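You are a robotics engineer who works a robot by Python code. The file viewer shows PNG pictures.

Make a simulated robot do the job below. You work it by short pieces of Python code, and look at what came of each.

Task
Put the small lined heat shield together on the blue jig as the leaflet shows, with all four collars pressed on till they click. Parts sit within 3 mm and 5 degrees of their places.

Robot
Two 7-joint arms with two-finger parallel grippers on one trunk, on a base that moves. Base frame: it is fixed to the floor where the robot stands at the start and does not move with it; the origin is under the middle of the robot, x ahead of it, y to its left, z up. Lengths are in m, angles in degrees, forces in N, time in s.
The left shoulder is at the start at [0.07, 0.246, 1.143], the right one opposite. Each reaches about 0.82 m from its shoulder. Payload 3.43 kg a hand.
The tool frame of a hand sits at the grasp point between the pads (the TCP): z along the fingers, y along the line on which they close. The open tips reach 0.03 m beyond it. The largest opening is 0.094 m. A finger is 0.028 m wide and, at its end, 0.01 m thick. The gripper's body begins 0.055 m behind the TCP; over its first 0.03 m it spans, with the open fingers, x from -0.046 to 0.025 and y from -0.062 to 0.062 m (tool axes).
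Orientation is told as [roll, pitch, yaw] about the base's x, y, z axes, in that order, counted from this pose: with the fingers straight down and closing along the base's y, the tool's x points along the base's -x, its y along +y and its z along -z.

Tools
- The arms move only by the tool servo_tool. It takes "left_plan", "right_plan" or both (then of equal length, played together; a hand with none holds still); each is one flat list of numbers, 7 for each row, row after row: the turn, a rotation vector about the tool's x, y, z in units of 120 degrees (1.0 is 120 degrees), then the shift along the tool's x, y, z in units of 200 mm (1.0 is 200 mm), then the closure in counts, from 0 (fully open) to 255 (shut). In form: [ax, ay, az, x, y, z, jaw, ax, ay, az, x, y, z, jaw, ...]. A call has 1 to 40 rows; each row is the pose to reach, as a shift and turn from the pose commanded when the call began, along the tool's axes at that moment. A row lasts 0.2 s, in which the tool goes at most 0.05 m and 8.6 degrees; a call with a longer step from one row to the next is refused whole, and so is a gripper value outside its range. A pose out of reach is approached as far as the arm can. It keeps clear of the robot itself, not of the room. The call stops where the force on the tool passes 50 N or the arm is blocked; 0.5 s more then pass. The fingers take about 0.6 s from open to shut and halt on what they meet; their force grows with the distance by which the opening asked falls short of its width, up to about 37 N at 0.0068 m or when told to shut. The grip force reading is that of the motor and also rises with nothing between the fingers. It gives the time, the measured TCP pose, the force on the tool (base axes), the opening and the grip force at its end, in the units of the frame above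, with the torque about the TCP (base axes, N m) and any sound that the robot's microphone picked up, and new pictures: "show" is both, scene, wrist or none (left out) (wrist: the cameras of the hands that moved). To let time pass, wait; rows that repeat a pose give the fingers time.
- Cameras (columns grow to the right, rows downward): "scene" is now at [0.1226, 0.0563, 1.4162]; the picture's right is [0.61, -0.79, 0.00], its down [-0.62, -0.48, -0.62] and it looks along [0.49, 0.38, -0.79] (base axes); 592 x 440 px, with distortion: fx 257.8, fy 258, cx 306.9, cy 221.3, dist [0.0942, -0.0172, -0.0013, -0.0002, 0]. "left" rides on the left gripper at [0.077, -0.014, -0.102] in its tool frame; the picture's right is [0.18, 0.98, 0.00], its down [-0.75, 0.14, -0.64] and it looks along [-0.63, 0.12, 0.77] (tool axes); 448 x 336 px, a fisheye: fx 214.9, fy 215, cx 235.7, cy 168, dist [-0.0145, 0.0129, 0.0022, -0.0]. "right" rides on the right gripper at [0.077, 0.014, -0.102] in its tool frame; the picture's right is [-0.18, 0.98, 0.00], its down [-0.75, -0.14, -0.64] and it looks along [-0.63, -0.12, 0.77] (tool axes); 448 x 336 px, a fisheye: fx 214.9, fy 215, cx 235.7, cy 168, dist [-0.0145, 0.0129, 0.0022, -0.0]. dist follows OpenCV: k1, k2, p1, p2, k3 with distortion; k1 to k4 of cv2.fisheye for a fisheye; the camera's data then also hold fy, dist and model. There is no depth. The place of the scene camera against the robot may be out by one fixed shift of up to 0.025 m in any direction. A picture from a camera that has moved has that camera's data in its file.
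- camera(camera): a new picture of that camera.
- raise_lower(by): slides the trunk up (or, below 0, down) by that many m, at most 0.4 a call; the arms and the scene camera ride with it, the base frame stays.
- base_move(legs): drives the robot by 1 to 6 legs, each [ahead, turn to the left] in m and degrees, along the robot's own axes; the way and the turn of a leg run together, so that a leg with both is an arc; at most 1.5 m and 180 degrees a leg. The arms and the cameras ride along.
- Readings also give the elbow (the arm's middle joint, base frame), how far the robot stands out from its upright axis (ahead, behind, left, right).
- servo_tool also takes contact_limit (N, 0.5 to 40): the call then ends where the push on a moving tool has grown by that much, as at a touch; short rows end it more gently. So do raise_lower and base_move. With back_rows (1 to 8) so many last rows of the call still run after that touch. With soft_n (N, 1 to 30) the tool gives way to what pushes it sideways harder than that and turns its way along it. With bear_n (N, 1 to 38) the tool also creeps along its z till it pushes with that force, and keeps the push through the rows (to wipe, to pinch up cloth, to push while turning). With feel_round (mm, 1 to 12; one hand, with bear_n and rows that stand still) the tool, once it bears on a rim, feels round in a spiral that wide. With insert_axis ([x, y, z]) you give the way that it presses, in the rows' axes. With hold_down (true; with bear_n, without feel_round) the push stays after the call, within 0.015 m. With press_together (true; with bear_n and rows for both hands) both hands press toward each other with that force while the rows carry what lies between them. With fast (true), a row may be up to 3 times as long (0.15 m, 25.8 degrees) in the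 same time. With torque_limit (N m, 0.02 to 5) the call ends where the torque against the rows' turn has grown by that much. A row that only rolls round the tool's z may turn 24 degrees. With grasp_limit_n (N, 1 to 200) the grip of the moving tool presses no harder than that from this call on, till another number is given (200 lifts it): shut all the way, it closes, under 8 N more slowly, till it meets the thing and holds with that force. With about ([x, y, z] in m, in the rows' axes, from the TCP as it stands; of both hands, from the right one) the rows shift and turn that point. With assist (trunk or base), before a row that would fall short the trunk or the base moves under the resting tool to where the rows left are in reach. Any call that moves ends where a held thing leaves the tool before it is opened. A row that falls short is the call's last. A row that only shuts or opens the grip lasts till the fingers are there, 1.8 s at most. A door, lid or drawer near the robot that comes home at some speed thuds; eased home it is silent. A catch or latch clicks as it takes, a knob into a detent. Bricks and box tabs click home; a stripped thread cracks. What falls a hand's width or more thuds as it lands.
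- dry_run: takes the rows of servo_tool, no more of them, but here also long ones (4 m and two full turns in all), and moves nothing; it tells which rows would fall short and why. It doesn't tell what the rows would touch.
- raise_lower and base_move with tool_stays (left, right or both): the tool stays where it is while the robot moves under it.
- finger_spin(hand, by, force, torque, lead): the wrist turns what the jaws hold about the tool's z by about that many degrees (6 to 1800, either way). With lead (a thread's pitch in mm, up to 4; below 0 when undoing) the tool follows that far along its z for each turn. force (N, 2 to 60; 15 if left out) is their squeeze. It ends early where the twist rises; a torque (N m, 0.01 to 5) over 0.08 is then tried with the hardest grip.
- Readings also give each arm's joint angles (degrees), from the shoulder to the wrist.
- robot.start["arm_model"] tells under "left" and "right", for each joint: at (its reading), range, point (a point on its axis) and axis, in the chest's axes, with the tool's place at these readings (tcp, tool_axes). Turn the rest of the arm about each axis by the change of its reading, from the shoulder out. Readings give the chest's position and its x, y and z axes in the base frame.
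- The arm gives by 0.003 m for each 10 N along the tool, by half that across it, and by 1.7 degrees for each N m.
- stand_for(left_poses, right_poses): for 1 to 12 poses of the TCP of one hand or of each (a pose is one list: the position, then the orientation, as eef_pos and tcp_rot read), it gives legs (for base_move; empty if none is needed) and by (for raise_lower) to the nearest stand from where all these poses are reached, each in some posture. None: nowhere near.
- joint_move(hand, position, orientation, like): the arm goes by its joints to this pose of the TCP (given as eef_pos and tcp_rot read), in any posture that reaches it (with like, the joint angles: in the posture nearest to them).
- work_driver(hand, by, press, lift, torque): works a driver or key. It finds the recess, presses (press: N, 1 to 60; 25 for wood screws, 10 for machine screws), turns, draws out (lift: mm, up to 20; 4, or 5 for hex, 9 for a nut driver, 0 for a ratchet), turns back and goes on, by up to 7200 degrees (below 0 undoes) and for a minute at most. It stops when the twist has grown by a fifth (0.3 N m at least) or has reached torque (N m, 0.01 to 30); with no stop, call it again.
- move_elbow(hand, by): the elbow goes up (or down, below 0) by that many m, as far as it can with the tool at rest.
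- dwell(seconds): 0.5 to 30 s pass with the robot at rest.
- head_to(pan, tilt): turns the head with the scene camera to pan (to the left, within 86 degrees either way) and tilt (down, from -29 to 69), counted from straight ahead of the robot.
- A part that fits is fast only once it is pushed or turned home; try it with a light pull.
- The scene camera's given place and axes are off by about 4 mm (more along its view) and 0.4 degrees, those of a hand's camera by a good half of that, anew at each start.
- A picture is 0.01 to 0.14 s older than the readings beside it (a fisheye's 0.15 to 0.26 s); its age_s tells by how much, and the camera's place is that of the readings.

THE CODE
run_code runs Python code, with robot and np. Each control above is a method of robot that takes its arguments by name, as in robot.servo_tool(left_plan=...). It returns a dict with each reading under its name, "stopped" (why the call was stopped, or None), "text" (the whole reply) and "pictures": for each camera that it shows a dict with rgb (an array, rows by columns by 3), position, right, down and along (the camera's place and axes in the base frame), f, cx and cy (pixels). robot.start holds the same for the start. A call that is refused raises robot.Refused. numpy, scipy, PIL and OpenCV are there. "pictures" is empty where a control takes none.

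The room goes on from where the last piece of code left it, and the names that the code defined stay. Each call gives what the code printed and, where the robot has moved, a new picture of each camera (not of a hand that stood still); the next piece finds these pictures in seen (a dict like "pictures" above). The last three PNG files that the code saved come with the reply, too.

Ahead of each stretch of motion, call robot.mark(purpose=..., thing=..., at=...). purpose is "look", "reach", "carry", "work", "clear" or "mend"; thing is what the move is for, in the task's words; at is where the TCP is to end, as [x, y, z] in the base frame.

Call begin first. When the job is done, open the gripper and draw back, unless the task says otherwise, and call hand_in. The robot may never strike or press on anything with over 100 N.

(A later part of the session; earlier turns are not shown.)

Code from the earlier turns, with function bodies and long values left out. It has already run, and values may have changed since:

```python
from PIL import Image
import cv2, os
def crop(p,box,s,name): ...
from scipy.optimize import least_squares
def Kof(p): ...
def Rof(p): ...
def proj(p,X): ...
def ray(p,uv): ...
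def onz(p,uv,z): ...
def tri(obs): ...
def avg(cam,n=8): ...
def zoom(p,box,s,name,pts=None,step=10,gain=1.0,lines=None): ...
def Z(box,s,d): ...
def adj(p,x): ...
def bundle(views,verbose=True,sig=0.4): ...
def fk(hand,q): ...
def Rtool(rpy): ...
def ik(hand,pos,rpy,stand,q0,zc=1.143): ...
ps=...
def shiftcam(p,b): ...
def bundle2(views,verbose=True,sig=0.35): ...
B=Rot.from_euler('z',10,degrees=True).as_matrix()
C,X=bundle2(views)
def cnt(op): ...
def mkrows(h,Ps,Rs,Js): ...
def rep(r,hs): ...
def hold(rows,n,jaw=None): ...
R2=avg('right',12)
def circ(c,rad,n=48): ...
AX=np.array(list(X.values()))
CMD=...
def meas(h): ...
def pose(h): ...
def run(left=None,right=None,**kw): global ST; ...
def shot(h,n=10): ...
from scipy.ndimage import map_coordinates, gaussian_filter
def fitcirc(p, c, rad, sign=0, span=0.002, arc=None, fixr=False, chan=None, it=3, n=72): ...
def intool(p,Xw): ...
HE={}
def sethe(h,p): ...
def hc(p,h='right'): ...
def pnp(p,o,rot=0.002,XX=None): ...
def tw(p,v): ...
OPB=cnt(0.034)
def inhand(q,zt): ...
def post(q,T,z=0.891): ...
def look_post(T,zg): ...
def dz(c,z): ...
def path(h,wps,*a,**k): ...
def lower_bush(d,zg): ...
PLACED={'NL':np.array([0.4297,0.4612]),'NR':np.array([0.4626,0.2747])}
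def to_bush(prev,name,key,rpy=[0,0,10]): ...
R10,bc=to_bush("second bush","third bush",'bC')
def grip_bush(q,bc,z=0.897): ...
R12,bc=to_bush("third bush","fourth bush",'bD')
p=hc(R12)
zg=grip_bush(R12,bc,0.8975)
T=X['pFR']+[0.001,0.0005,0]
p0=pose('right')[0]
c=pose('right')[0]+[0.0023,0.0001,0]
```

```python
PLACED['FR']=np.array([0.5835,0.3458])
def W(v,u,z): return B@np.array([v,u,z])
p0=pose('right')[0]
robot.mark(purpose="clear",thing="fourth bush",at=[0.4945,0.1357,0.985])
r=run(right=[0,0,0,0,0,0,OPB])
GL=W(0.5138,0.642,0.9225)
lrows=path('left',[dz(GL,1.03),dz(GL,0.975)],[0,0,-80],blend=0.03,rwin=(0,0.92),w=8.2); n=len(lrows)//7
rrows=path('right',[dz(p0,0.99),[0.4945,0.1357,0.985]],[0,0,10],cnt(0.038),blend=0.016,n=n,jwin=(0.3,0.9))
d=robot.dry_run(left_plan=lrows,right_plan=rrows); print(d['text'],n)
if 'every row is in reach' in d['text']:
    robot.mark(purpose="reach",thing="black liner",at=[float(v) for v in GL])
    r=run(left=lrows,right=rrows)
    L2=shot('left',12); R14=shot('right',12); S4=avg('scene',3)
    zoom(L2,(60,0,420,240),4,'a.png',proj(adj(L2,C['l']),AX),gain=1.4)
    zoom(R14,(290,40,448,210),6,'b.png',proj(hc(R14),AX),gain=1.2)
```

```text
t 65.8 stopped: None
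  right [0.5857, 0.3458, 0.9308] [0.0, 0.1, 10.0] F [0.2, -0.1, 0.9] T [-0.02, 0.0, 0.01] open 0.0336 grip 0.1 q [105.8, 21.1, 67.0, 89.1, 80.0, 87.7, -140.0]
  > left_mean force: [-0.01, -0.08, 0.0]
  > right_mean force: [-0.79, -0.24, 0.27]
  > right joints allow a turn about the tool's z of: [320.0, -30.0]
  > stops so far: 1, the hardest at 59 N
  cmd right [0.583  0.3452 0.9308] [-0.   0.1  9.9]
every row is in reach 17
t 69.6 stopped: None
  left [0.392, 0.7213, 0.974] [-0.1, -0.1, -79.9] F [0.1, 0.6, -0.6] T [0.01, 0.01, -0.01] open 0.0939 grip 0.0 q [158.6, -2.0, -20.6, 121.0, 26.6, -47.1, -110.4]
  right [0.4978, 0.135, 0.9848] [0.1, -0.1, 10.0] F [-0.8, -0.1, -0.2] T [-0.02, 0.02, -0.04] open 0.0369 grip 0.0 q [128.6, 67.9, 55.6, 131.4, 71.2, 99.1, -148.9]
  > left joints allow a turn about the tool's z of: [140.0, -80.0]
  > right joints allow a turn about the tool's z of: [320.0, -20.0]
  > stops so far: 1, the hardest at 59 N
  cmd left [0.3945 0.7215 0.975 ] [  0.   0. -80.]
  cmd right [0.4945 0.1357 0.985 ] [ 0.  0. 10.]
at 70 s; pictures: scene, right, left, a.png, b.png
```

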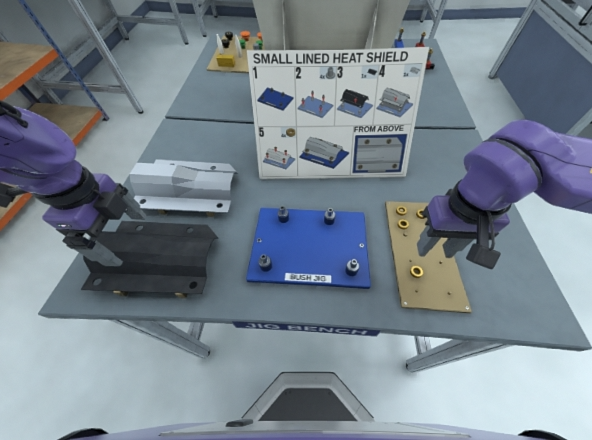

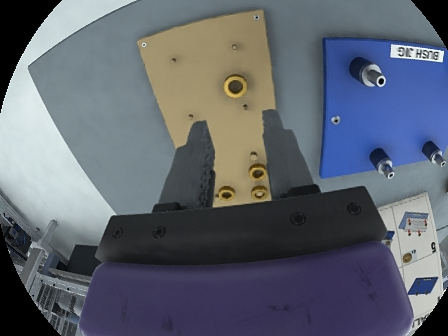

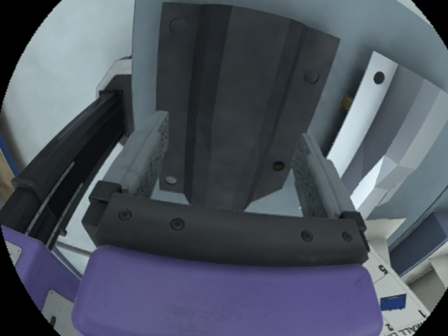

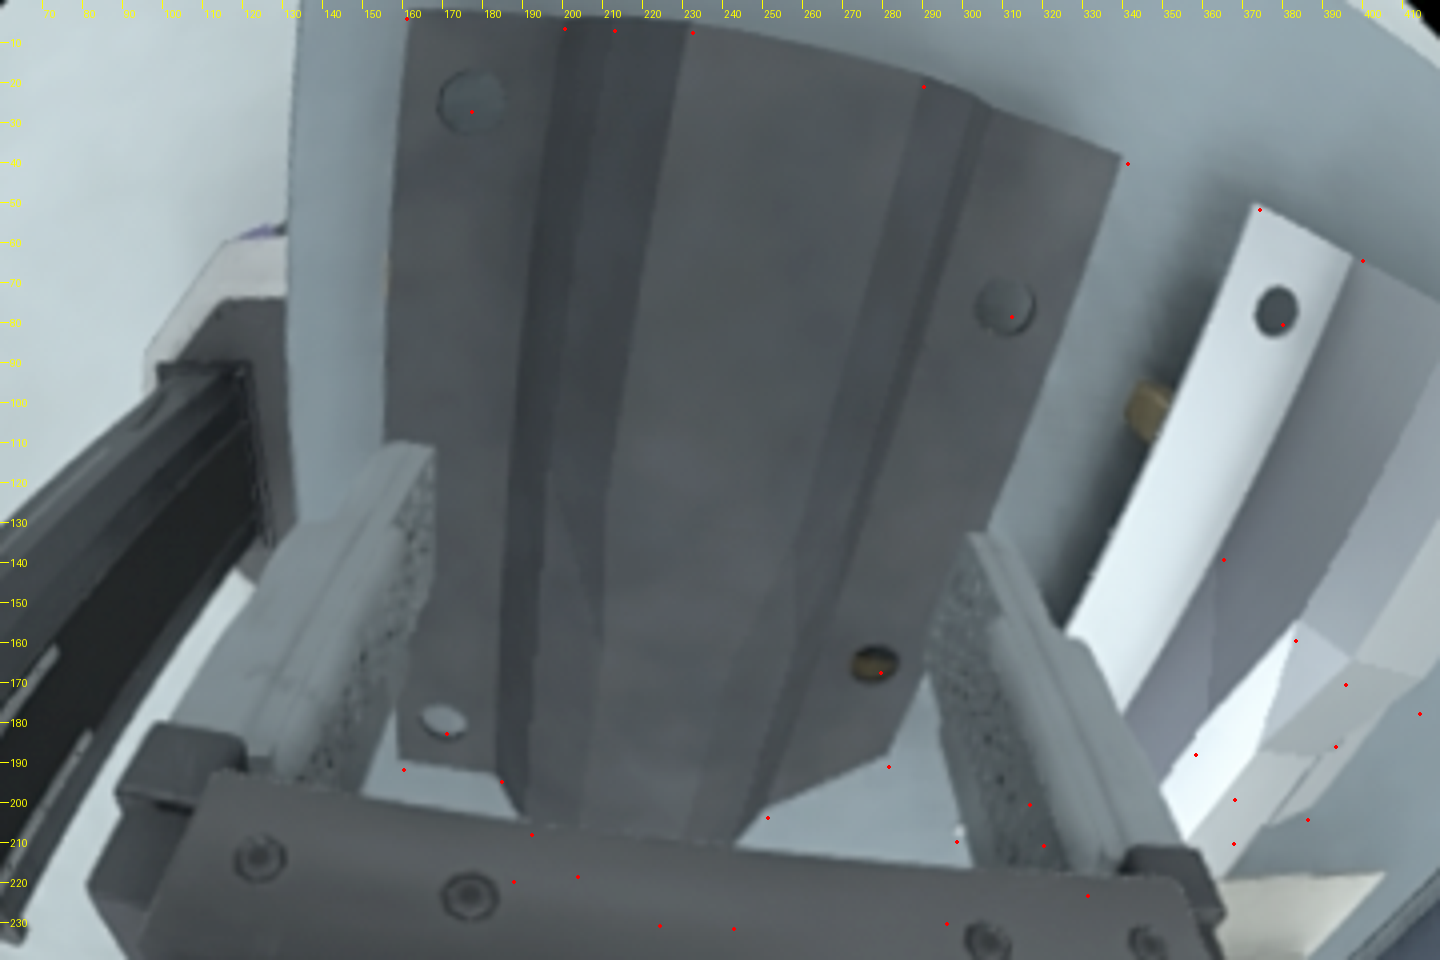

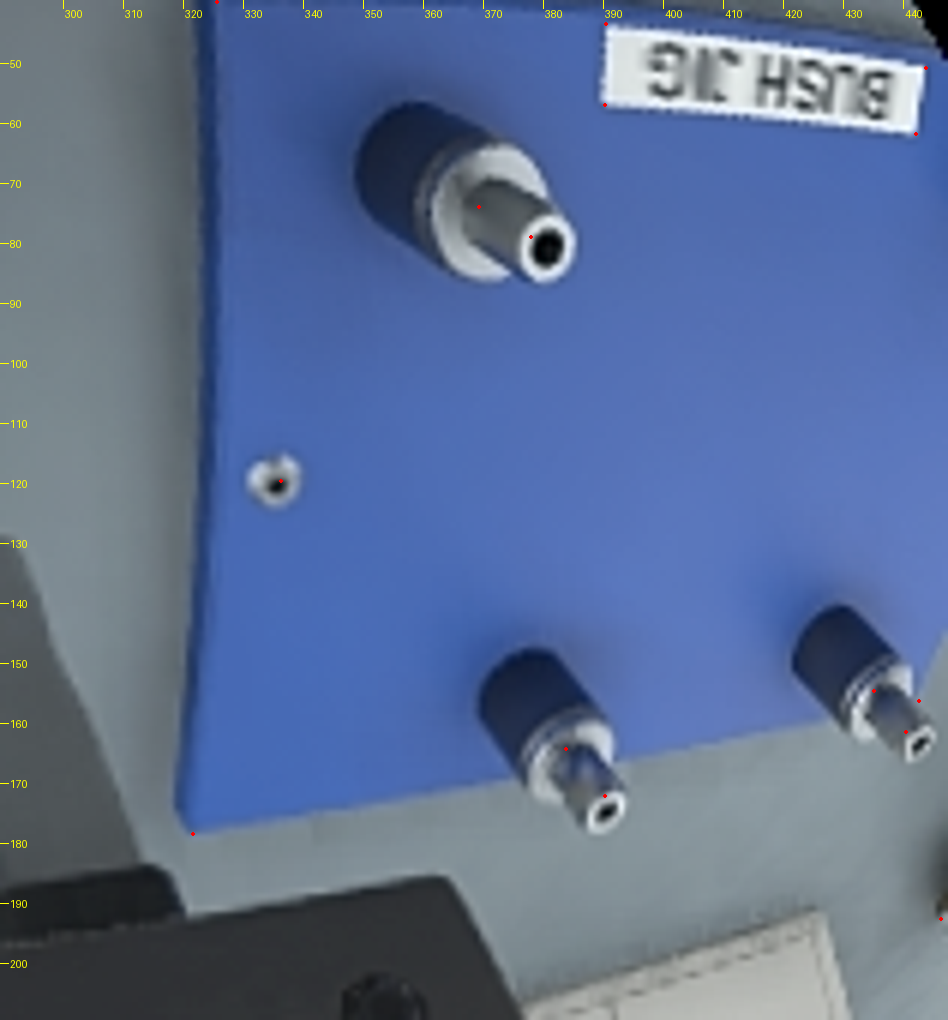

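```python
print(intool(L2,L2['position']))
Rn=L2['tcp'][1].T@Rof(L2).T; print(Rn)
qq=dict(L2); qq['position']=tw(L2,[0.077,-0.014,-0.102]); sethe('left',qq); print(HE['left'])
def toolcam(p,h):
    q=dict(p); q['position']=HE[h][0].copy(); q['right'],q['down'],q['along']=HE[h][1].T; return q
tc=toolcam(L2,'left')
print('finger corners',onz(tc,list(Z((60,0),4,dict(a=(434,449),b=(971,533))).values()),0.03))
print('body screws',onz(tc,list(Z((60,0),4,dict(a=(259,858),b=(470,895),c=(989,942),d=(1148,943))).values()),-0.066))
p=hc(L2,'left')
oL2=Z((60,0),4,dict(LhNL=(471,101),LhNR=(444,722),LhFL=(1005,306),LhFR=(874,665),LcFL=(1123,155),LcNR=(399,758),LcFR=(886,755),ShNL=(1276,311),ScNL=(1254,203),Ll2=(689,22),Ll3=(922,74),Sm1=(1296,622),Sm2=(1353,660),Sm3=(1423,677)))
for k in ('LhNL','LhNR','LhFL','LhFR','ShNL'):
    f=fitcirc(p,onz(p,oL2[k],0.8805),0.008,span=0.002); print(k,f,(f[0]@B),intool(L2,f[0])); oL2[k]=proj(p,f[0])[0]
print(pnp(p,{k:v for k,v in oL2.items() if k[1] in 'hc'},0.005))
```

```text
[ 0.0756 -0.0143 -0.1012]
[[ 0.1807 -0.7536 -0.632 ]
 [ 0.9835  0.1389  0.1156]
 [ 0.0007 -0.6425  0.7663]]
(array([ 0.0806, -0.0141, -0.1045]), array([[ 0.1755, -0.7542, -0.6328],
       [ 0.9845,  0.132 ,  0.1157],
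       [-0.0037, -0.6432,  0.7657]]))
finger corners [[ 0.0121 -0.0497  0.03  ]
 [ 0.0119  0.0492  0.03  ]]
body screws [[ 0.023  -0.0409 -0.066 ]
 [ 0.023  -0.0226 -0.066 ]
 [ 0.0228  0.0218 -0.066 ]
 [ 0.0228  0.0398 -0.066 ]]
LhNL (array([0.3175, 0.7775, 0.8805]), np.float64(0.00782736045622699), 0.6805555555555556) [0.4477 0.7105 0.8805] [ 0.0685 -0.0633  0.0935]
LhNR (array([0.349 , 0.5946, 0.8805]), np.float64(0.006675946117324074), 0.5138888888888888) [0.4469 0.525  0.8805] [-0.117  -0.0644  0.0938]
LhFL (array([0.4496, 0.7748, 0.8805]), np.float64(0.007341321208654549), 0.4722222222222222) [0.5773 0.685  0.8805] [0.0427 0.0663 0.0933]
LhFR (array([0.4692, 0.663 , 0.8805]), np.float64(0.007574025402814092), 0.9583333333333334) [0.5772 0.5715 0.8805] [-0.0707  0.0659  0.0935]
ShNL (array([0.5214, 0.8123, 0.8805]), np.float64(0.007418687510419089), 0.9583333333333334) [0.6545 0.7094 0.8805] [0.067  0.1435 0.0931]
(array([ 0.0017, -0.0021,  0.0017, -0.0046,  0.0011,  0.003 ]), array([-0. , -0.2, -0.1,  0.5,  0.6, -0.2,  0.2, -0.8, -0.4,  0.1,  0.6, -0. , -0.6,  0.5, -0.1,  1. , -0.1, -0.5]))
at 70 s; pictures: none, as the robot has not moved
```

```python
c=pose('left')[0]+pose('left')[1]@[0.003,0.001,0]
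r=run(left=path('left',[dz(c,0.9225)],v=0.015),contact_limit=5)
L3=shot('left',12); p=hc(L3,'left')
HL={k:X[k].copy() for k in ('LhNL','LhNR','LhFL','LhFR')}
for k in HL: HL[k]=dz(HL[k]+[-0.002,0.003,0],0.8805)
zoom(L3,(60,0,420,240),4,'a.png',lines=[proj(p,circ(v,.008)) for v in HL.values()],gain=1.4)
```

```text
t 72.3 stopped: None
  left [0.3959, 0.7257, 0.9208] [-0.1, -0.1, -79.8] F [-0.3, -0.2, -0.2] T [0.02, 0.02, 0.06] open 0.0939 grip 0.0 q [149.9, 1.2, -19.6, 119.7, 26.2, -37.7, -115.0]
  > left joints allow a turn about the tool's z of: [140.0, -110.0]
  > stops so far: 1, the hardest at 59 N
  cmd left [0.395  0.7246 0.9225] [  0.   0. -80.]
at 72 s; pictures: scene, left, a.png
```

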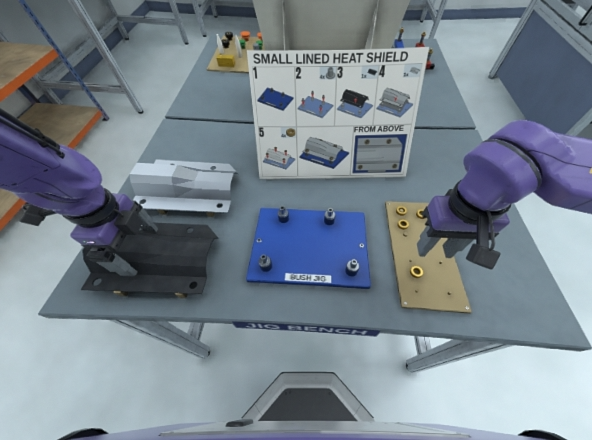

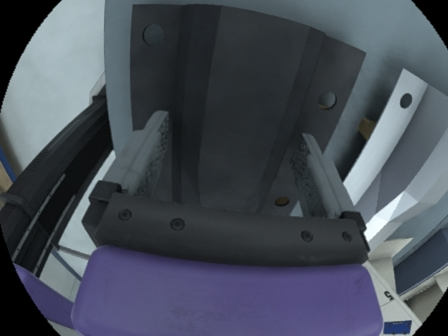

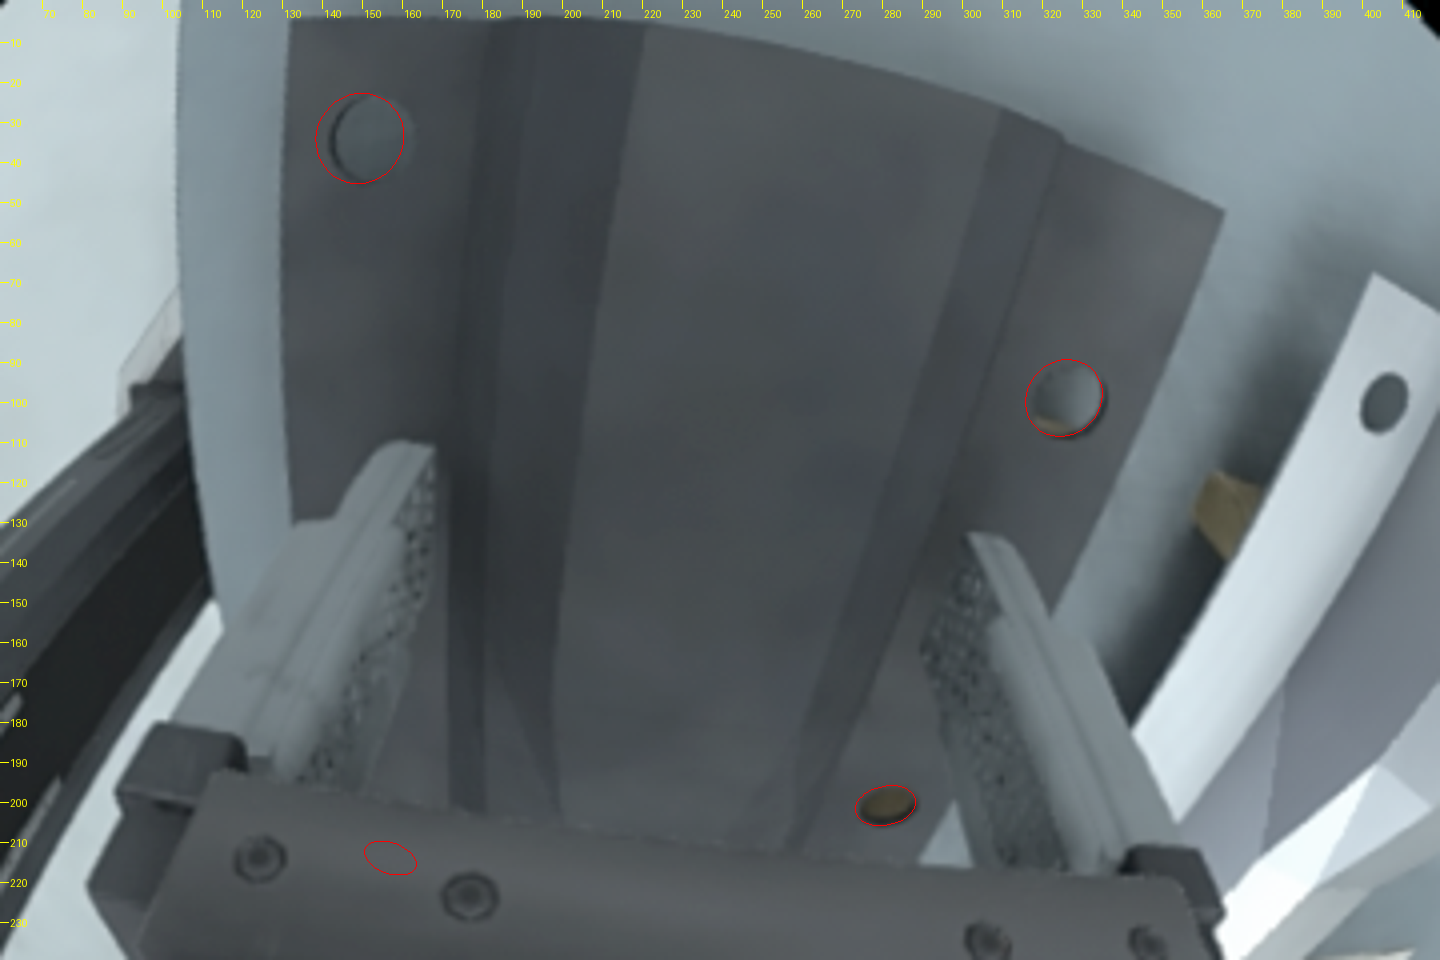

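```python
r=run(left=[0,0,0,0,0,0,255.],grasp_limit_n=30)
L4=shot('left',12)
if 0.07<r['left_opening']<0.093:
    robot.mark(purpose="carry",thing="black liner",at=[0.505,0.407,0.937])
    CMD['left']=(0.5*(CMD['left'][0]+meas('left')[0]),CMD['left'][1])
    r=run(left=path('left',[dz(pose('left')[0],0.975)],v=0.012))
    L5=shot('left',12)
    zoom(L5,(60,0,420,240),4,'b.png',gain=1.4)
zoom(L4,(60,0,420,240),4,'a.png',gain=1.4)
S5=avg('scene',3); zoom(S5,(45,150,245,315),6,'c.png',gain=1.4)
```

```text
t 72.8 stopped: None
  left [0.396, 0.7257, 0.9207] [-0.1, -0.1, -79.8] F [0.1, -1.2, 1.1] T [-0.06, -0.05, -0.03] open 0.0834 grip 20.0 q [149.8, 1.2, -19.6, 119.7, 26.2, -37.7, -115.0]
  > left_mean force: [0.26, -0.02, 0.2]
  > right_mean force: [0.2, -0.08, 0.19]
  > left joints allow a turn about the tool's z of: [140.0, -110.0]
  > stops so far: 1, the hardest at 59 N
  cmd left [0.395  0.7246 0.9225] [  0.   0. -80.]
t 74.5 stopped: None
  left [0.3956, 0.7247, 0.9749] [-0.1, -0.1, -79.9] F [0.2, -0.6, -0.2] T [-0.01, 0.01, -0.02] open 0.0832 grip 28.6 q [158.0, -1.3, -21.0, 120.0, 26.1, -47.3, -110.3]
  > left joints allow a turn about the tool's z of: [140.0, -90.0]
  > stops so far: 1, the hardest at 59 N
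  cmd left [0.3955 0.7251 0.975 ] [  0.   0. -80.]
at 74 s; pictures: scene, left, b.png, a.png, c.png
```

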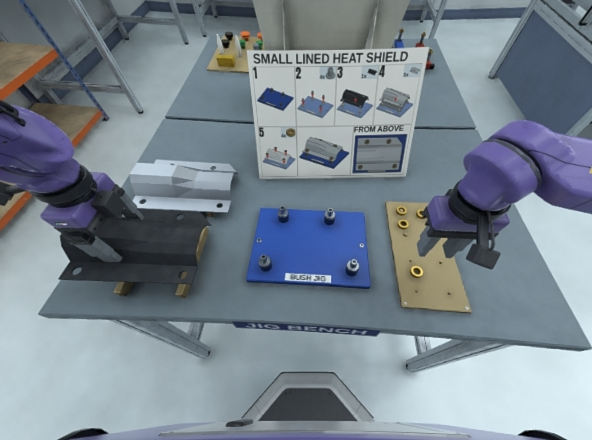

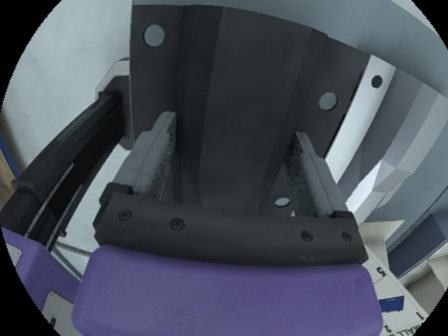

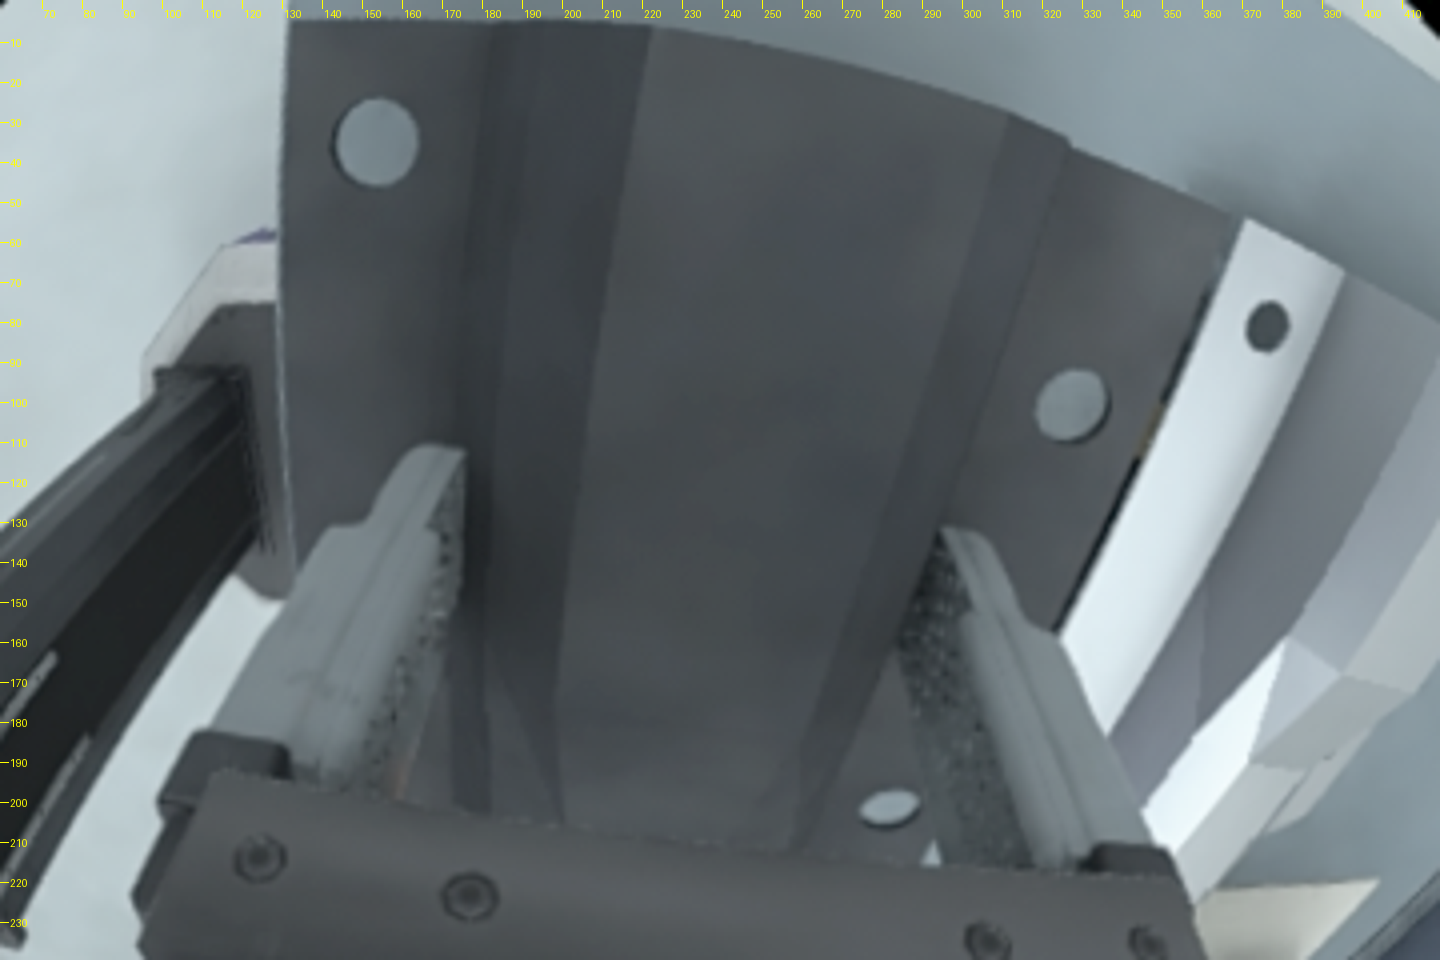

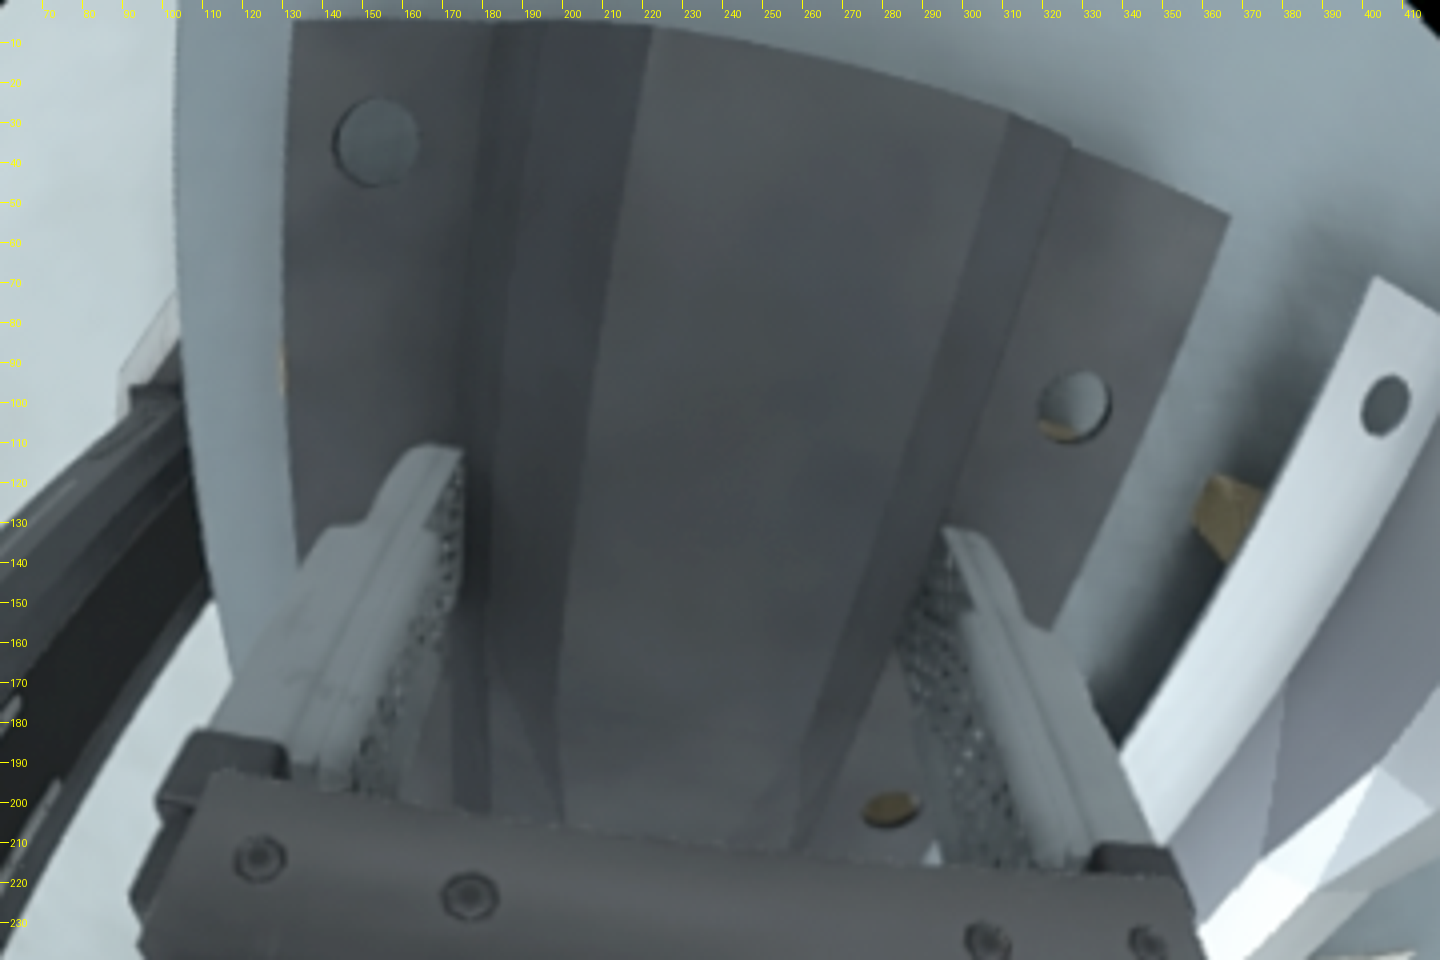

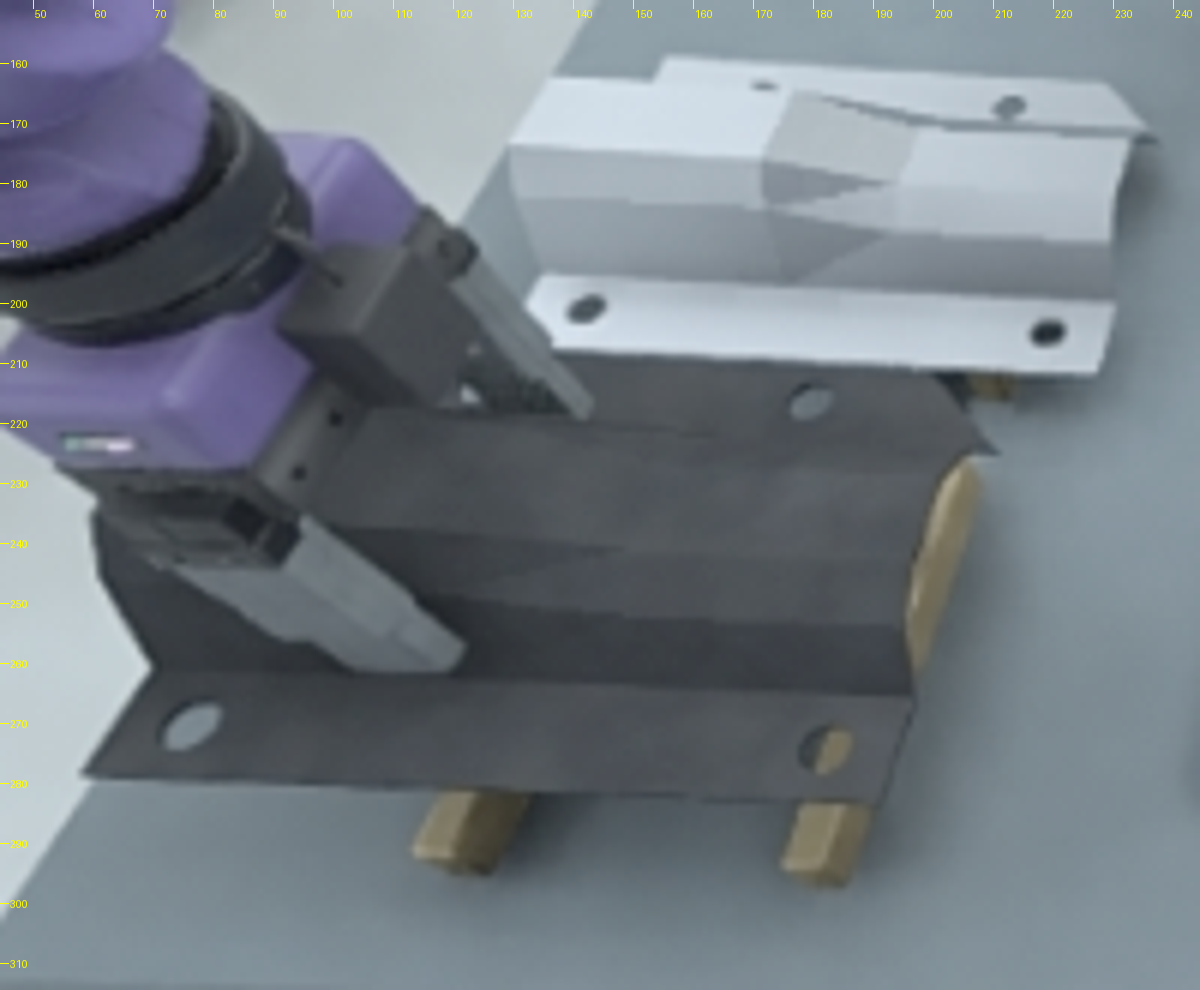

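```python
def holes_inhand(q,px,zt,rad=0.008,sign=0):
    p=hc(q,'left'); out={}
    tc=toolcam(q,'left')
    for k,uv in px.items():
        f=fitcirc(p,tw(q,onz(tc,uv,zt)),rad,sign,span=0.002); out[k]=intool(q,f[0]); print(k,out[k],f[1:])
    return out
HT=holes_inhand(L5,Z((60,0),4,dict(NL=(377,142),FL=(1072,405),FR=(890,808))),0.0405,sign=-1)
print([np.linalg.norm(HT[a]-HT[b]) for a,b in (('NL','FL'),('FL','FR'),('NL','FR'))])
print([np.linalg.norm(PLACED[a]-PLACED[b]) for a,b in (('NL','FL'),('FL','FR'),('NL','FR'))])
def fitplace(HT,PL):
    ks=[k for k in HT if k in PL]
    s=least_squares(lambda x:np.concatenate([(x[:2]+(Rtool([0,0,x[2]])@HT[k])[:2]-PL[k][:2]) for k in ks]),[0.5,0.4,-80],x_scale=[1e-3,1e-3,1]); return s.x,s.fun
x,res=fitplace(HT,PLACED); print(x,res)
tg=np.array([x[0]-0.0005,x[1]+0.001,0.962]); p0=pose('left')[0]
rows=hold(path('left',[dz(p0+0.2*(tg-p0),0.99),dz(tg,0.99),tg],[0,0,x[2]],v=0.033,blend=0.014),1)
d=robot.dry_run(left_plan=rows); print(d['text'],len(rows)//7)
if 'every row is in reach' in d['text']:
    r=run(left=rows)
    L6=shot('left',12); R15=shot('right',12); S6=avg('scene',3)
    zoom(L6,(100,0,400,240),4,'a.png',gain=1.4); zoom(R15,(320,30,448,190),7,'b.png',gain=1.3); zoom(S6,(230,185,385,295),8,'c.png',gain=1.3)
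```

```text
NL [ 0.0642 -0.0655  0.0405] (np.float64(0.007430563549590294), 0.9444444444444444)
FL [0.0382 0.0646 0.0405] (np.float64(0.007164347191645942), 0.75)
FR [-0.0755  0.0631  0.0405] (np.float64(0.006746419429558663), 0.5555555555555556)
[np.float64(0.13277415812219287), np.float64(0.1136778885421), np.float64(0.1899408717640782)]
[np.float64(0.13431206200486975), np.float64(0.1152614853279273), np.float64(0.1922800041605991)]
[  0.507    0.4096 -79.4999] [ 0.0011 -0.0005 -0.0004 -0.0005 -0.0007  0.001 ]
every row is in reach 16
t 77.9 stopped: None
  left [0.5056, 0.4104, 0.9626] [-0.2, -0.1, -79.4] F [0.5, 0.5, -0.1] T [-0.02, 0.02, 0.0] open 0.0832 grip 29.5 q [148.7, -11.7, 27.8, 102.3, 7.1, -52.6, -44.2]
  > left joints allow a turn about the tool's z of: [220.0, -20.0]
  > stops so far: 1, the hardest at 59 N
  cmd left [0.5065 0.4106 0.962 ] [  0.    0.  -79.5]
at 78 s; pictures: scene, left, a.png, b.png, c.png
```

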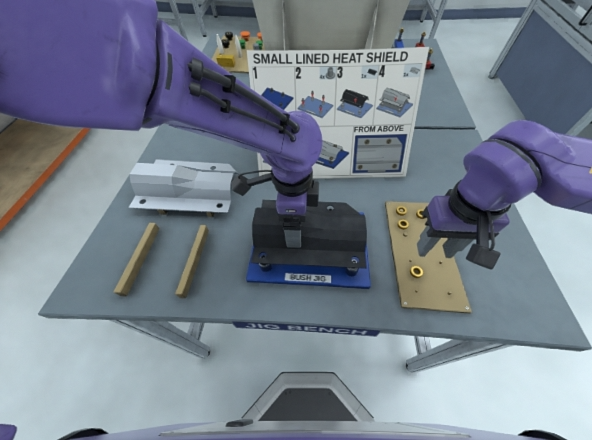

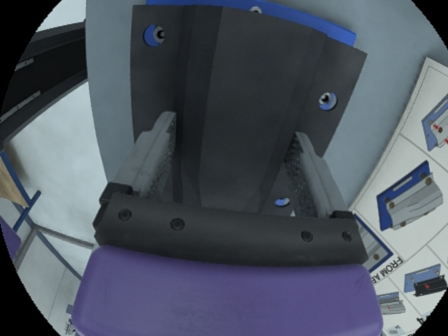

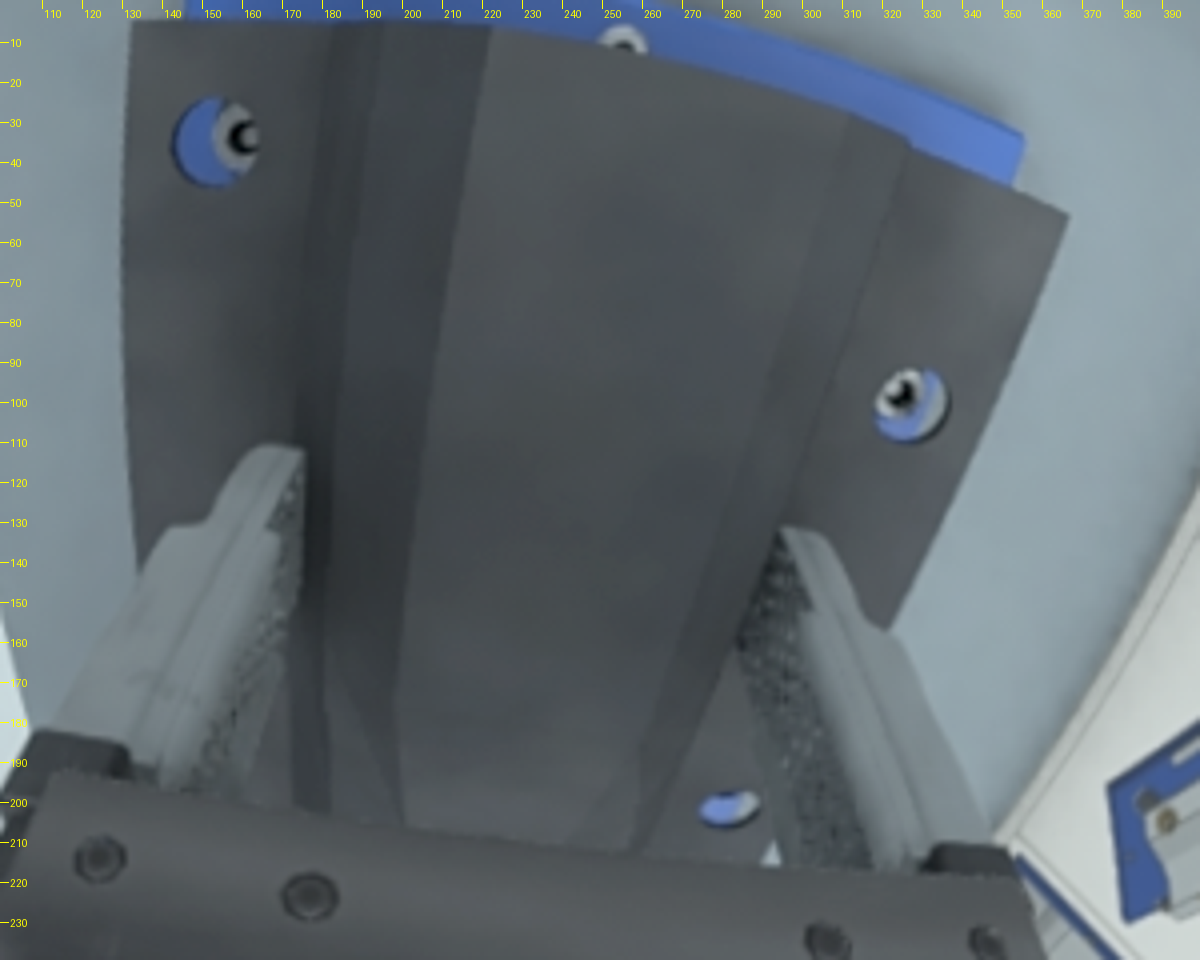

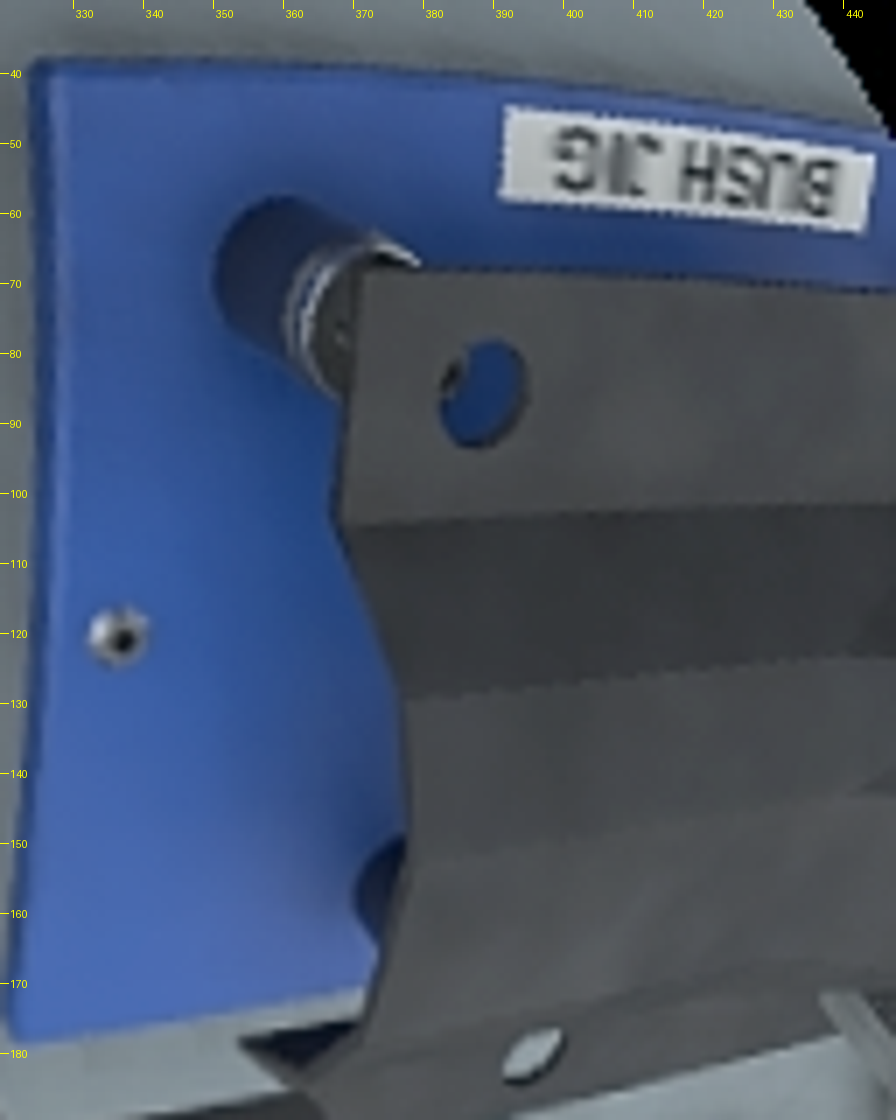

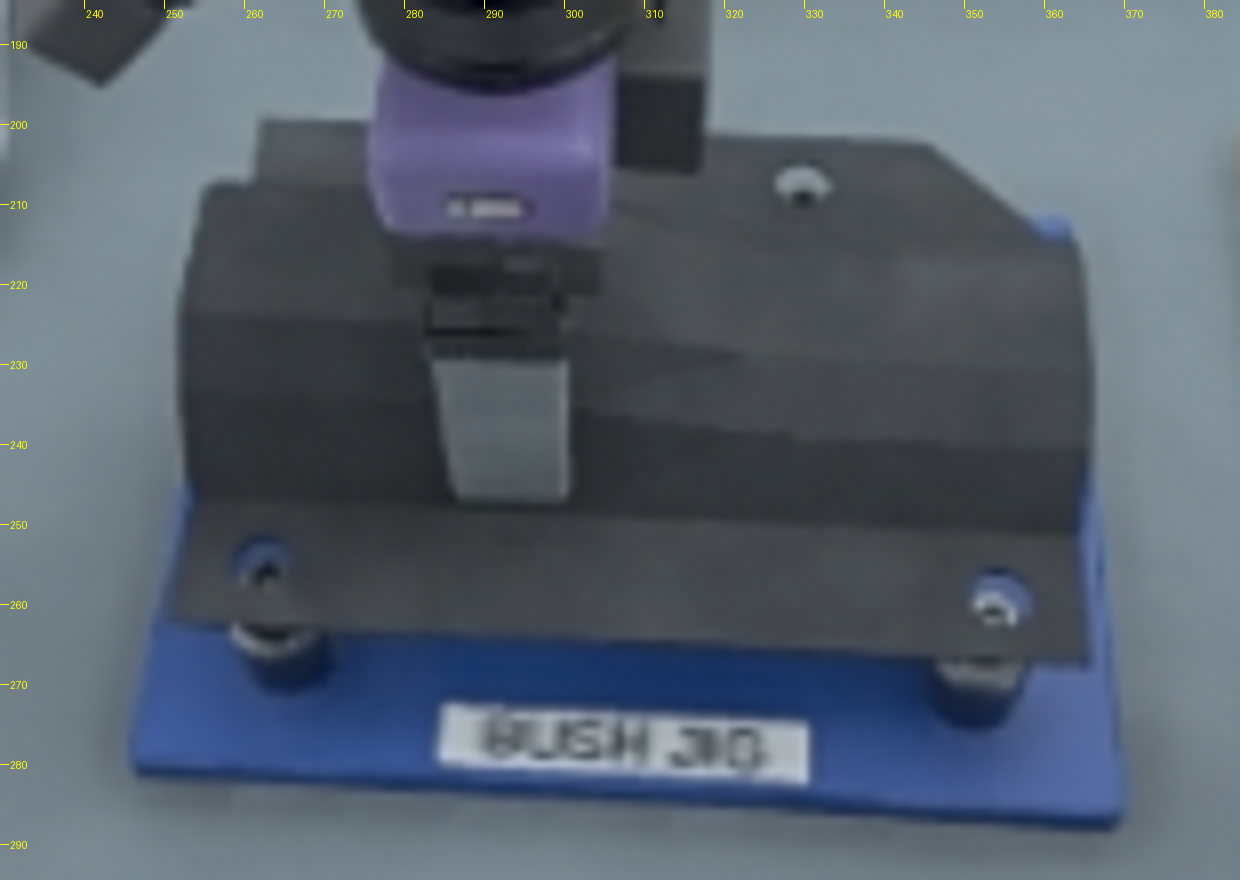

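```python
def montage(items,name,s=14,half=14,gain=1.4):
    ims=[]
    for q,uv,pts in items:
        u,v=int(round(uv[0])),int(round(uv[1])); ims.append(zoom(q,(u-half,v-half,u+half,v+half),s,None,pts=pts,step=4,gain=gain))
    w=ims[0].width; nc=min(3,len(ims)); M=Image.new('RGB',(w*nc,w*((len(ims)+nc-1)//nc)))
    for i,im in enumerate(ims): M.paste(im,((i%nc)*w,(i//nc)*w))
    M.save(name)
ZB=0.9105
sa=lambda S: adj(S,C['s'])
BS={k:proj(sa(S4),fitcirc(sa(S4),onz(sa(S4),uv,ZB),0.0033,1,span=0.002)[0])[0] for k,uv in dict(NL=(262.8,256.2),NR=(353.6,260.9),FR=(329.9,209.4),FL=(282.0,207.6)).items()}
BR={k:proj(hc(R14),fitcirc(hc(R14),onz(hc(R14),uv,ZB),0.0033,1,span=0.002)[0])[0] for k,uv in Z((290,40),6,dict(NR=(547,247),FR=(605,811),FL=(919,743))).items()}
def imshift(a,b,box):
    A=a['rgbf'][box[1]:box[3],box[0]:box[2]].mean(2).astype(np.float32); Bm=b['rgbf'].mean(2).astype(np.float32)
    M=np.array([[1,0,box[0]],[0,1,box[1]]],np.float32)
    _,M=cv2.findTransformECC(A,Bm,M,cv2.MOTION_TRANSLATION,(3,100,1e-6),None,3); return M[:,2]-box[:2]
shR=imshift(R14,R15,(328,112,344,128)); shR2=imshift(R14,R15,(385,40,430,62)); shS=imshift(S4,S6,(280,268,335,290)); print(shR,shR2,shS)
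pl=hc(L6,'left'); pr=hc(R15); ps=sa(S6); zh=0.9215
def hpx(p,uv,z,rad=0.0076,sign=0): return proj(p,fitcirc(p,onz(p,uv,z),rad,sign,span=0.002)[0])[0]
o=[]
hl=Z((100,0),4,dict(NL=(245,136),FL=(900,394)))
for k in hl: o.append((pl,k,proj(pl,tw(L6,HT[k]))[0],hl[k]))
for k,uv in Z((320,30),7,dict(NR=(484,394),FR=(533,1054))).items(): o.append((pr,k,hpx(pr,uv,zh),BR[k]+(shR+shR2)/2))
for k,uv in Z((230,185),8,dict(NL=(265,562),NR=(1002,596),FR=(802,185))).items(): o.append((ps,k,uv,BS[k]+shS))
montage([(p,h,[h,b]) for p,k,h,b in o],'a.png')
def solve_off(o,ctr,gap0,tilt=0.004):
    def f(x):
        r=[x[4:6]/tilt]
        for p,k,h,b in o:
            P=onz(p,b,ZB); dP=x[:3]+np.cross([x[4],x[5],x[3]],P-dz(ctr,ZB)); r.append((proj(p,P+dP)[0]-h)/0.3)
        return np.concatenate(r)
    s=least_squares(f,[0,0,gap0,0,0,0],x_scale=1e-3,loss='soft_l1'); cov=np.linalg.inv(s.jac.T@s.jac)
    print('plate minus bushes mm',s.x[:3]*1000,'yaw,rx,ry deg',np.degrees(s.x[3:]),'sd',np.sqrt(np.diag(cov))*1000,'res',(s.fun[2:]*.3).round(1)); return s.x
off=solve_off(o,meas('left')[0],0.011)
```

```text
Traceback (most recent call last):
  File "code42", line 17, in <module>
    shR=imshift(R14,R15,(328,112,344,128)); shR2=imshift(R14,R15,(385,40,430,62)); shS=imshift(S4,S6,(280,268,335,290)); print(shR,shR2,shS)
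  File "code42", line 16, in imshift
    _,M=cv2.findTransformECC(A,Bm,M,cv2.MOTION_TRANSLATION,(3,100,1e-6),None,3); return M[:,2]-box[:2]
        ~~~~~~~~~~~~~~~~~~~~^^^^^^^^^^^^^^^^^^^^^^^^^^^^^^^^^^^^^^^^^^^^^^^^^^^
cv2.error: OpenCV(4.12.0) /io/opencv/modules/video/src/ecc.cpp:589: error: (-7:Iterations do not converge) The algorithm stopped before its convergence. The correlation is going to be minimized. Images may be uncorrelated or non-overlapped in function 'findTransformECC'
at 78 s; pictures: none, as the robot has not moved
```

```python
def imshift(a,b,box):
    A=gaussian_filter(a['rgbf'].mean(2),0.7); Bm=gaussian_filter(b['rgbf'].mean(2),0.7)
    yy,xx=np.mgrid[box[1]:box[3],box[0]:box[2]]; T_=A[yy,xx].ravel()
    s=least_squares(lambda x:map_coordinates(Bm,[yy.ravel()+x[1],xx.ravel()+x[0]],order=3)*x[2]+x[3]-T_,[0.1,0.1,1,0.1],diff_step=1e-2,loss='soft_l1',f_scale=5); return s.x[:2]
for q in (R14,R15,S4,S6): q['rgbf']=q['rgbf'].astype(float)
shR=imshift(R14,R15,(328,112,344,128)); shR2=imshift(R14,R15,(385,40,430,62)); shS=imshift(S4,S6,(280,270,335,290)); print(shR,shR2,shS,BS,BR)
pl=hc(L6,'left'); pr=hc(R15); ps=sa(S6); zh=0.9215
def hpx(p,uv,z,rad=0.0076,sign=0): return proj(p,fitcirc(p,onz(p,uv,z),rad,sign,span=0.002)[0])[0]
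o=[]
hl=Z((100,0),4,dict(NL=(245,136),FL=(900,394)))
for k in hl: o.append((pl,k,proj(pl,tw(L6,HT[k]))[0],hl[k]))
for k,uv in Z((320,30),7,dict(NR=(484,394),FR=(533,1054))).items(): o.append((pr,k,uv,BR[k]+(shR+shR2)/2))
for k,uv in Z((230,185),8,dict(NL=(265,562),NR=(1002,596),FR=(802,185))).items(): o.append((ps,k,uv,BS[k]+shS))
montage([(p,h,[h,b]) for p,k,h,b in o],'a.png')
def solve_off(o,ctr,gap0,tilt=0.004):
    def f(x):
        r=[x[4:6]/tilt]
        for p,k,h,b in o:
            P=onz(p,b,ZB); dP=x[:3]+np.cross([x[4],x[5],x[3]],P-dz(ctr,ZB)); r.append((proj(p,P+dP)[0]-h)/0.3)
        return np.concatenate(r)
    s=least_squares(f,[0,0,gap0,0,0,0],x_scale=1e-3,loss='soft_l1'); cov=np.linalg.inv(s.jac.T@s.jac)
    print('plate minus bushes mm',s.x[:3]*1000,'yaw,rx,ry deg',np.degrees(s.x[3:]),'sd',np.sqrt(np.diag(cov))*1000,'res',(s.fun[2:]*.3).round(1)); return s.x
off=solve_off(o,meas('left')[0],0.011)
```

```text
[1.3569 0.606 ] [1.0943 0.8843] [-0.0891  0.3323] {'NL': array([262.905 , 256.2652]), 'NR': array([353.8179, 261.0634]), 'FR': array([329.9532, 209.4013]), 'FL': array([281.7206, 207.2262])} {'NR': array([380.7919,  80.88  ]), 'FR': array([390.6311, 174.9788]), 'FL': array([442.6722, 163.6266])}
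plate minus bushes mm [-1.1112  0.1123  9.9702] yaw,rx,ry deg [ 0.4617 -0.3956  0.5322] sd [0.1747 0.1661 0.3046 1.897  3.9681 5.078 ] res [-0.1 -0.1  0.1  0.1 -0.4 -0.1  0.   0.1 -0.5  0.3 -0.1 -0.   0.1 -0.3]
at 78 s; pictures: a.png
```

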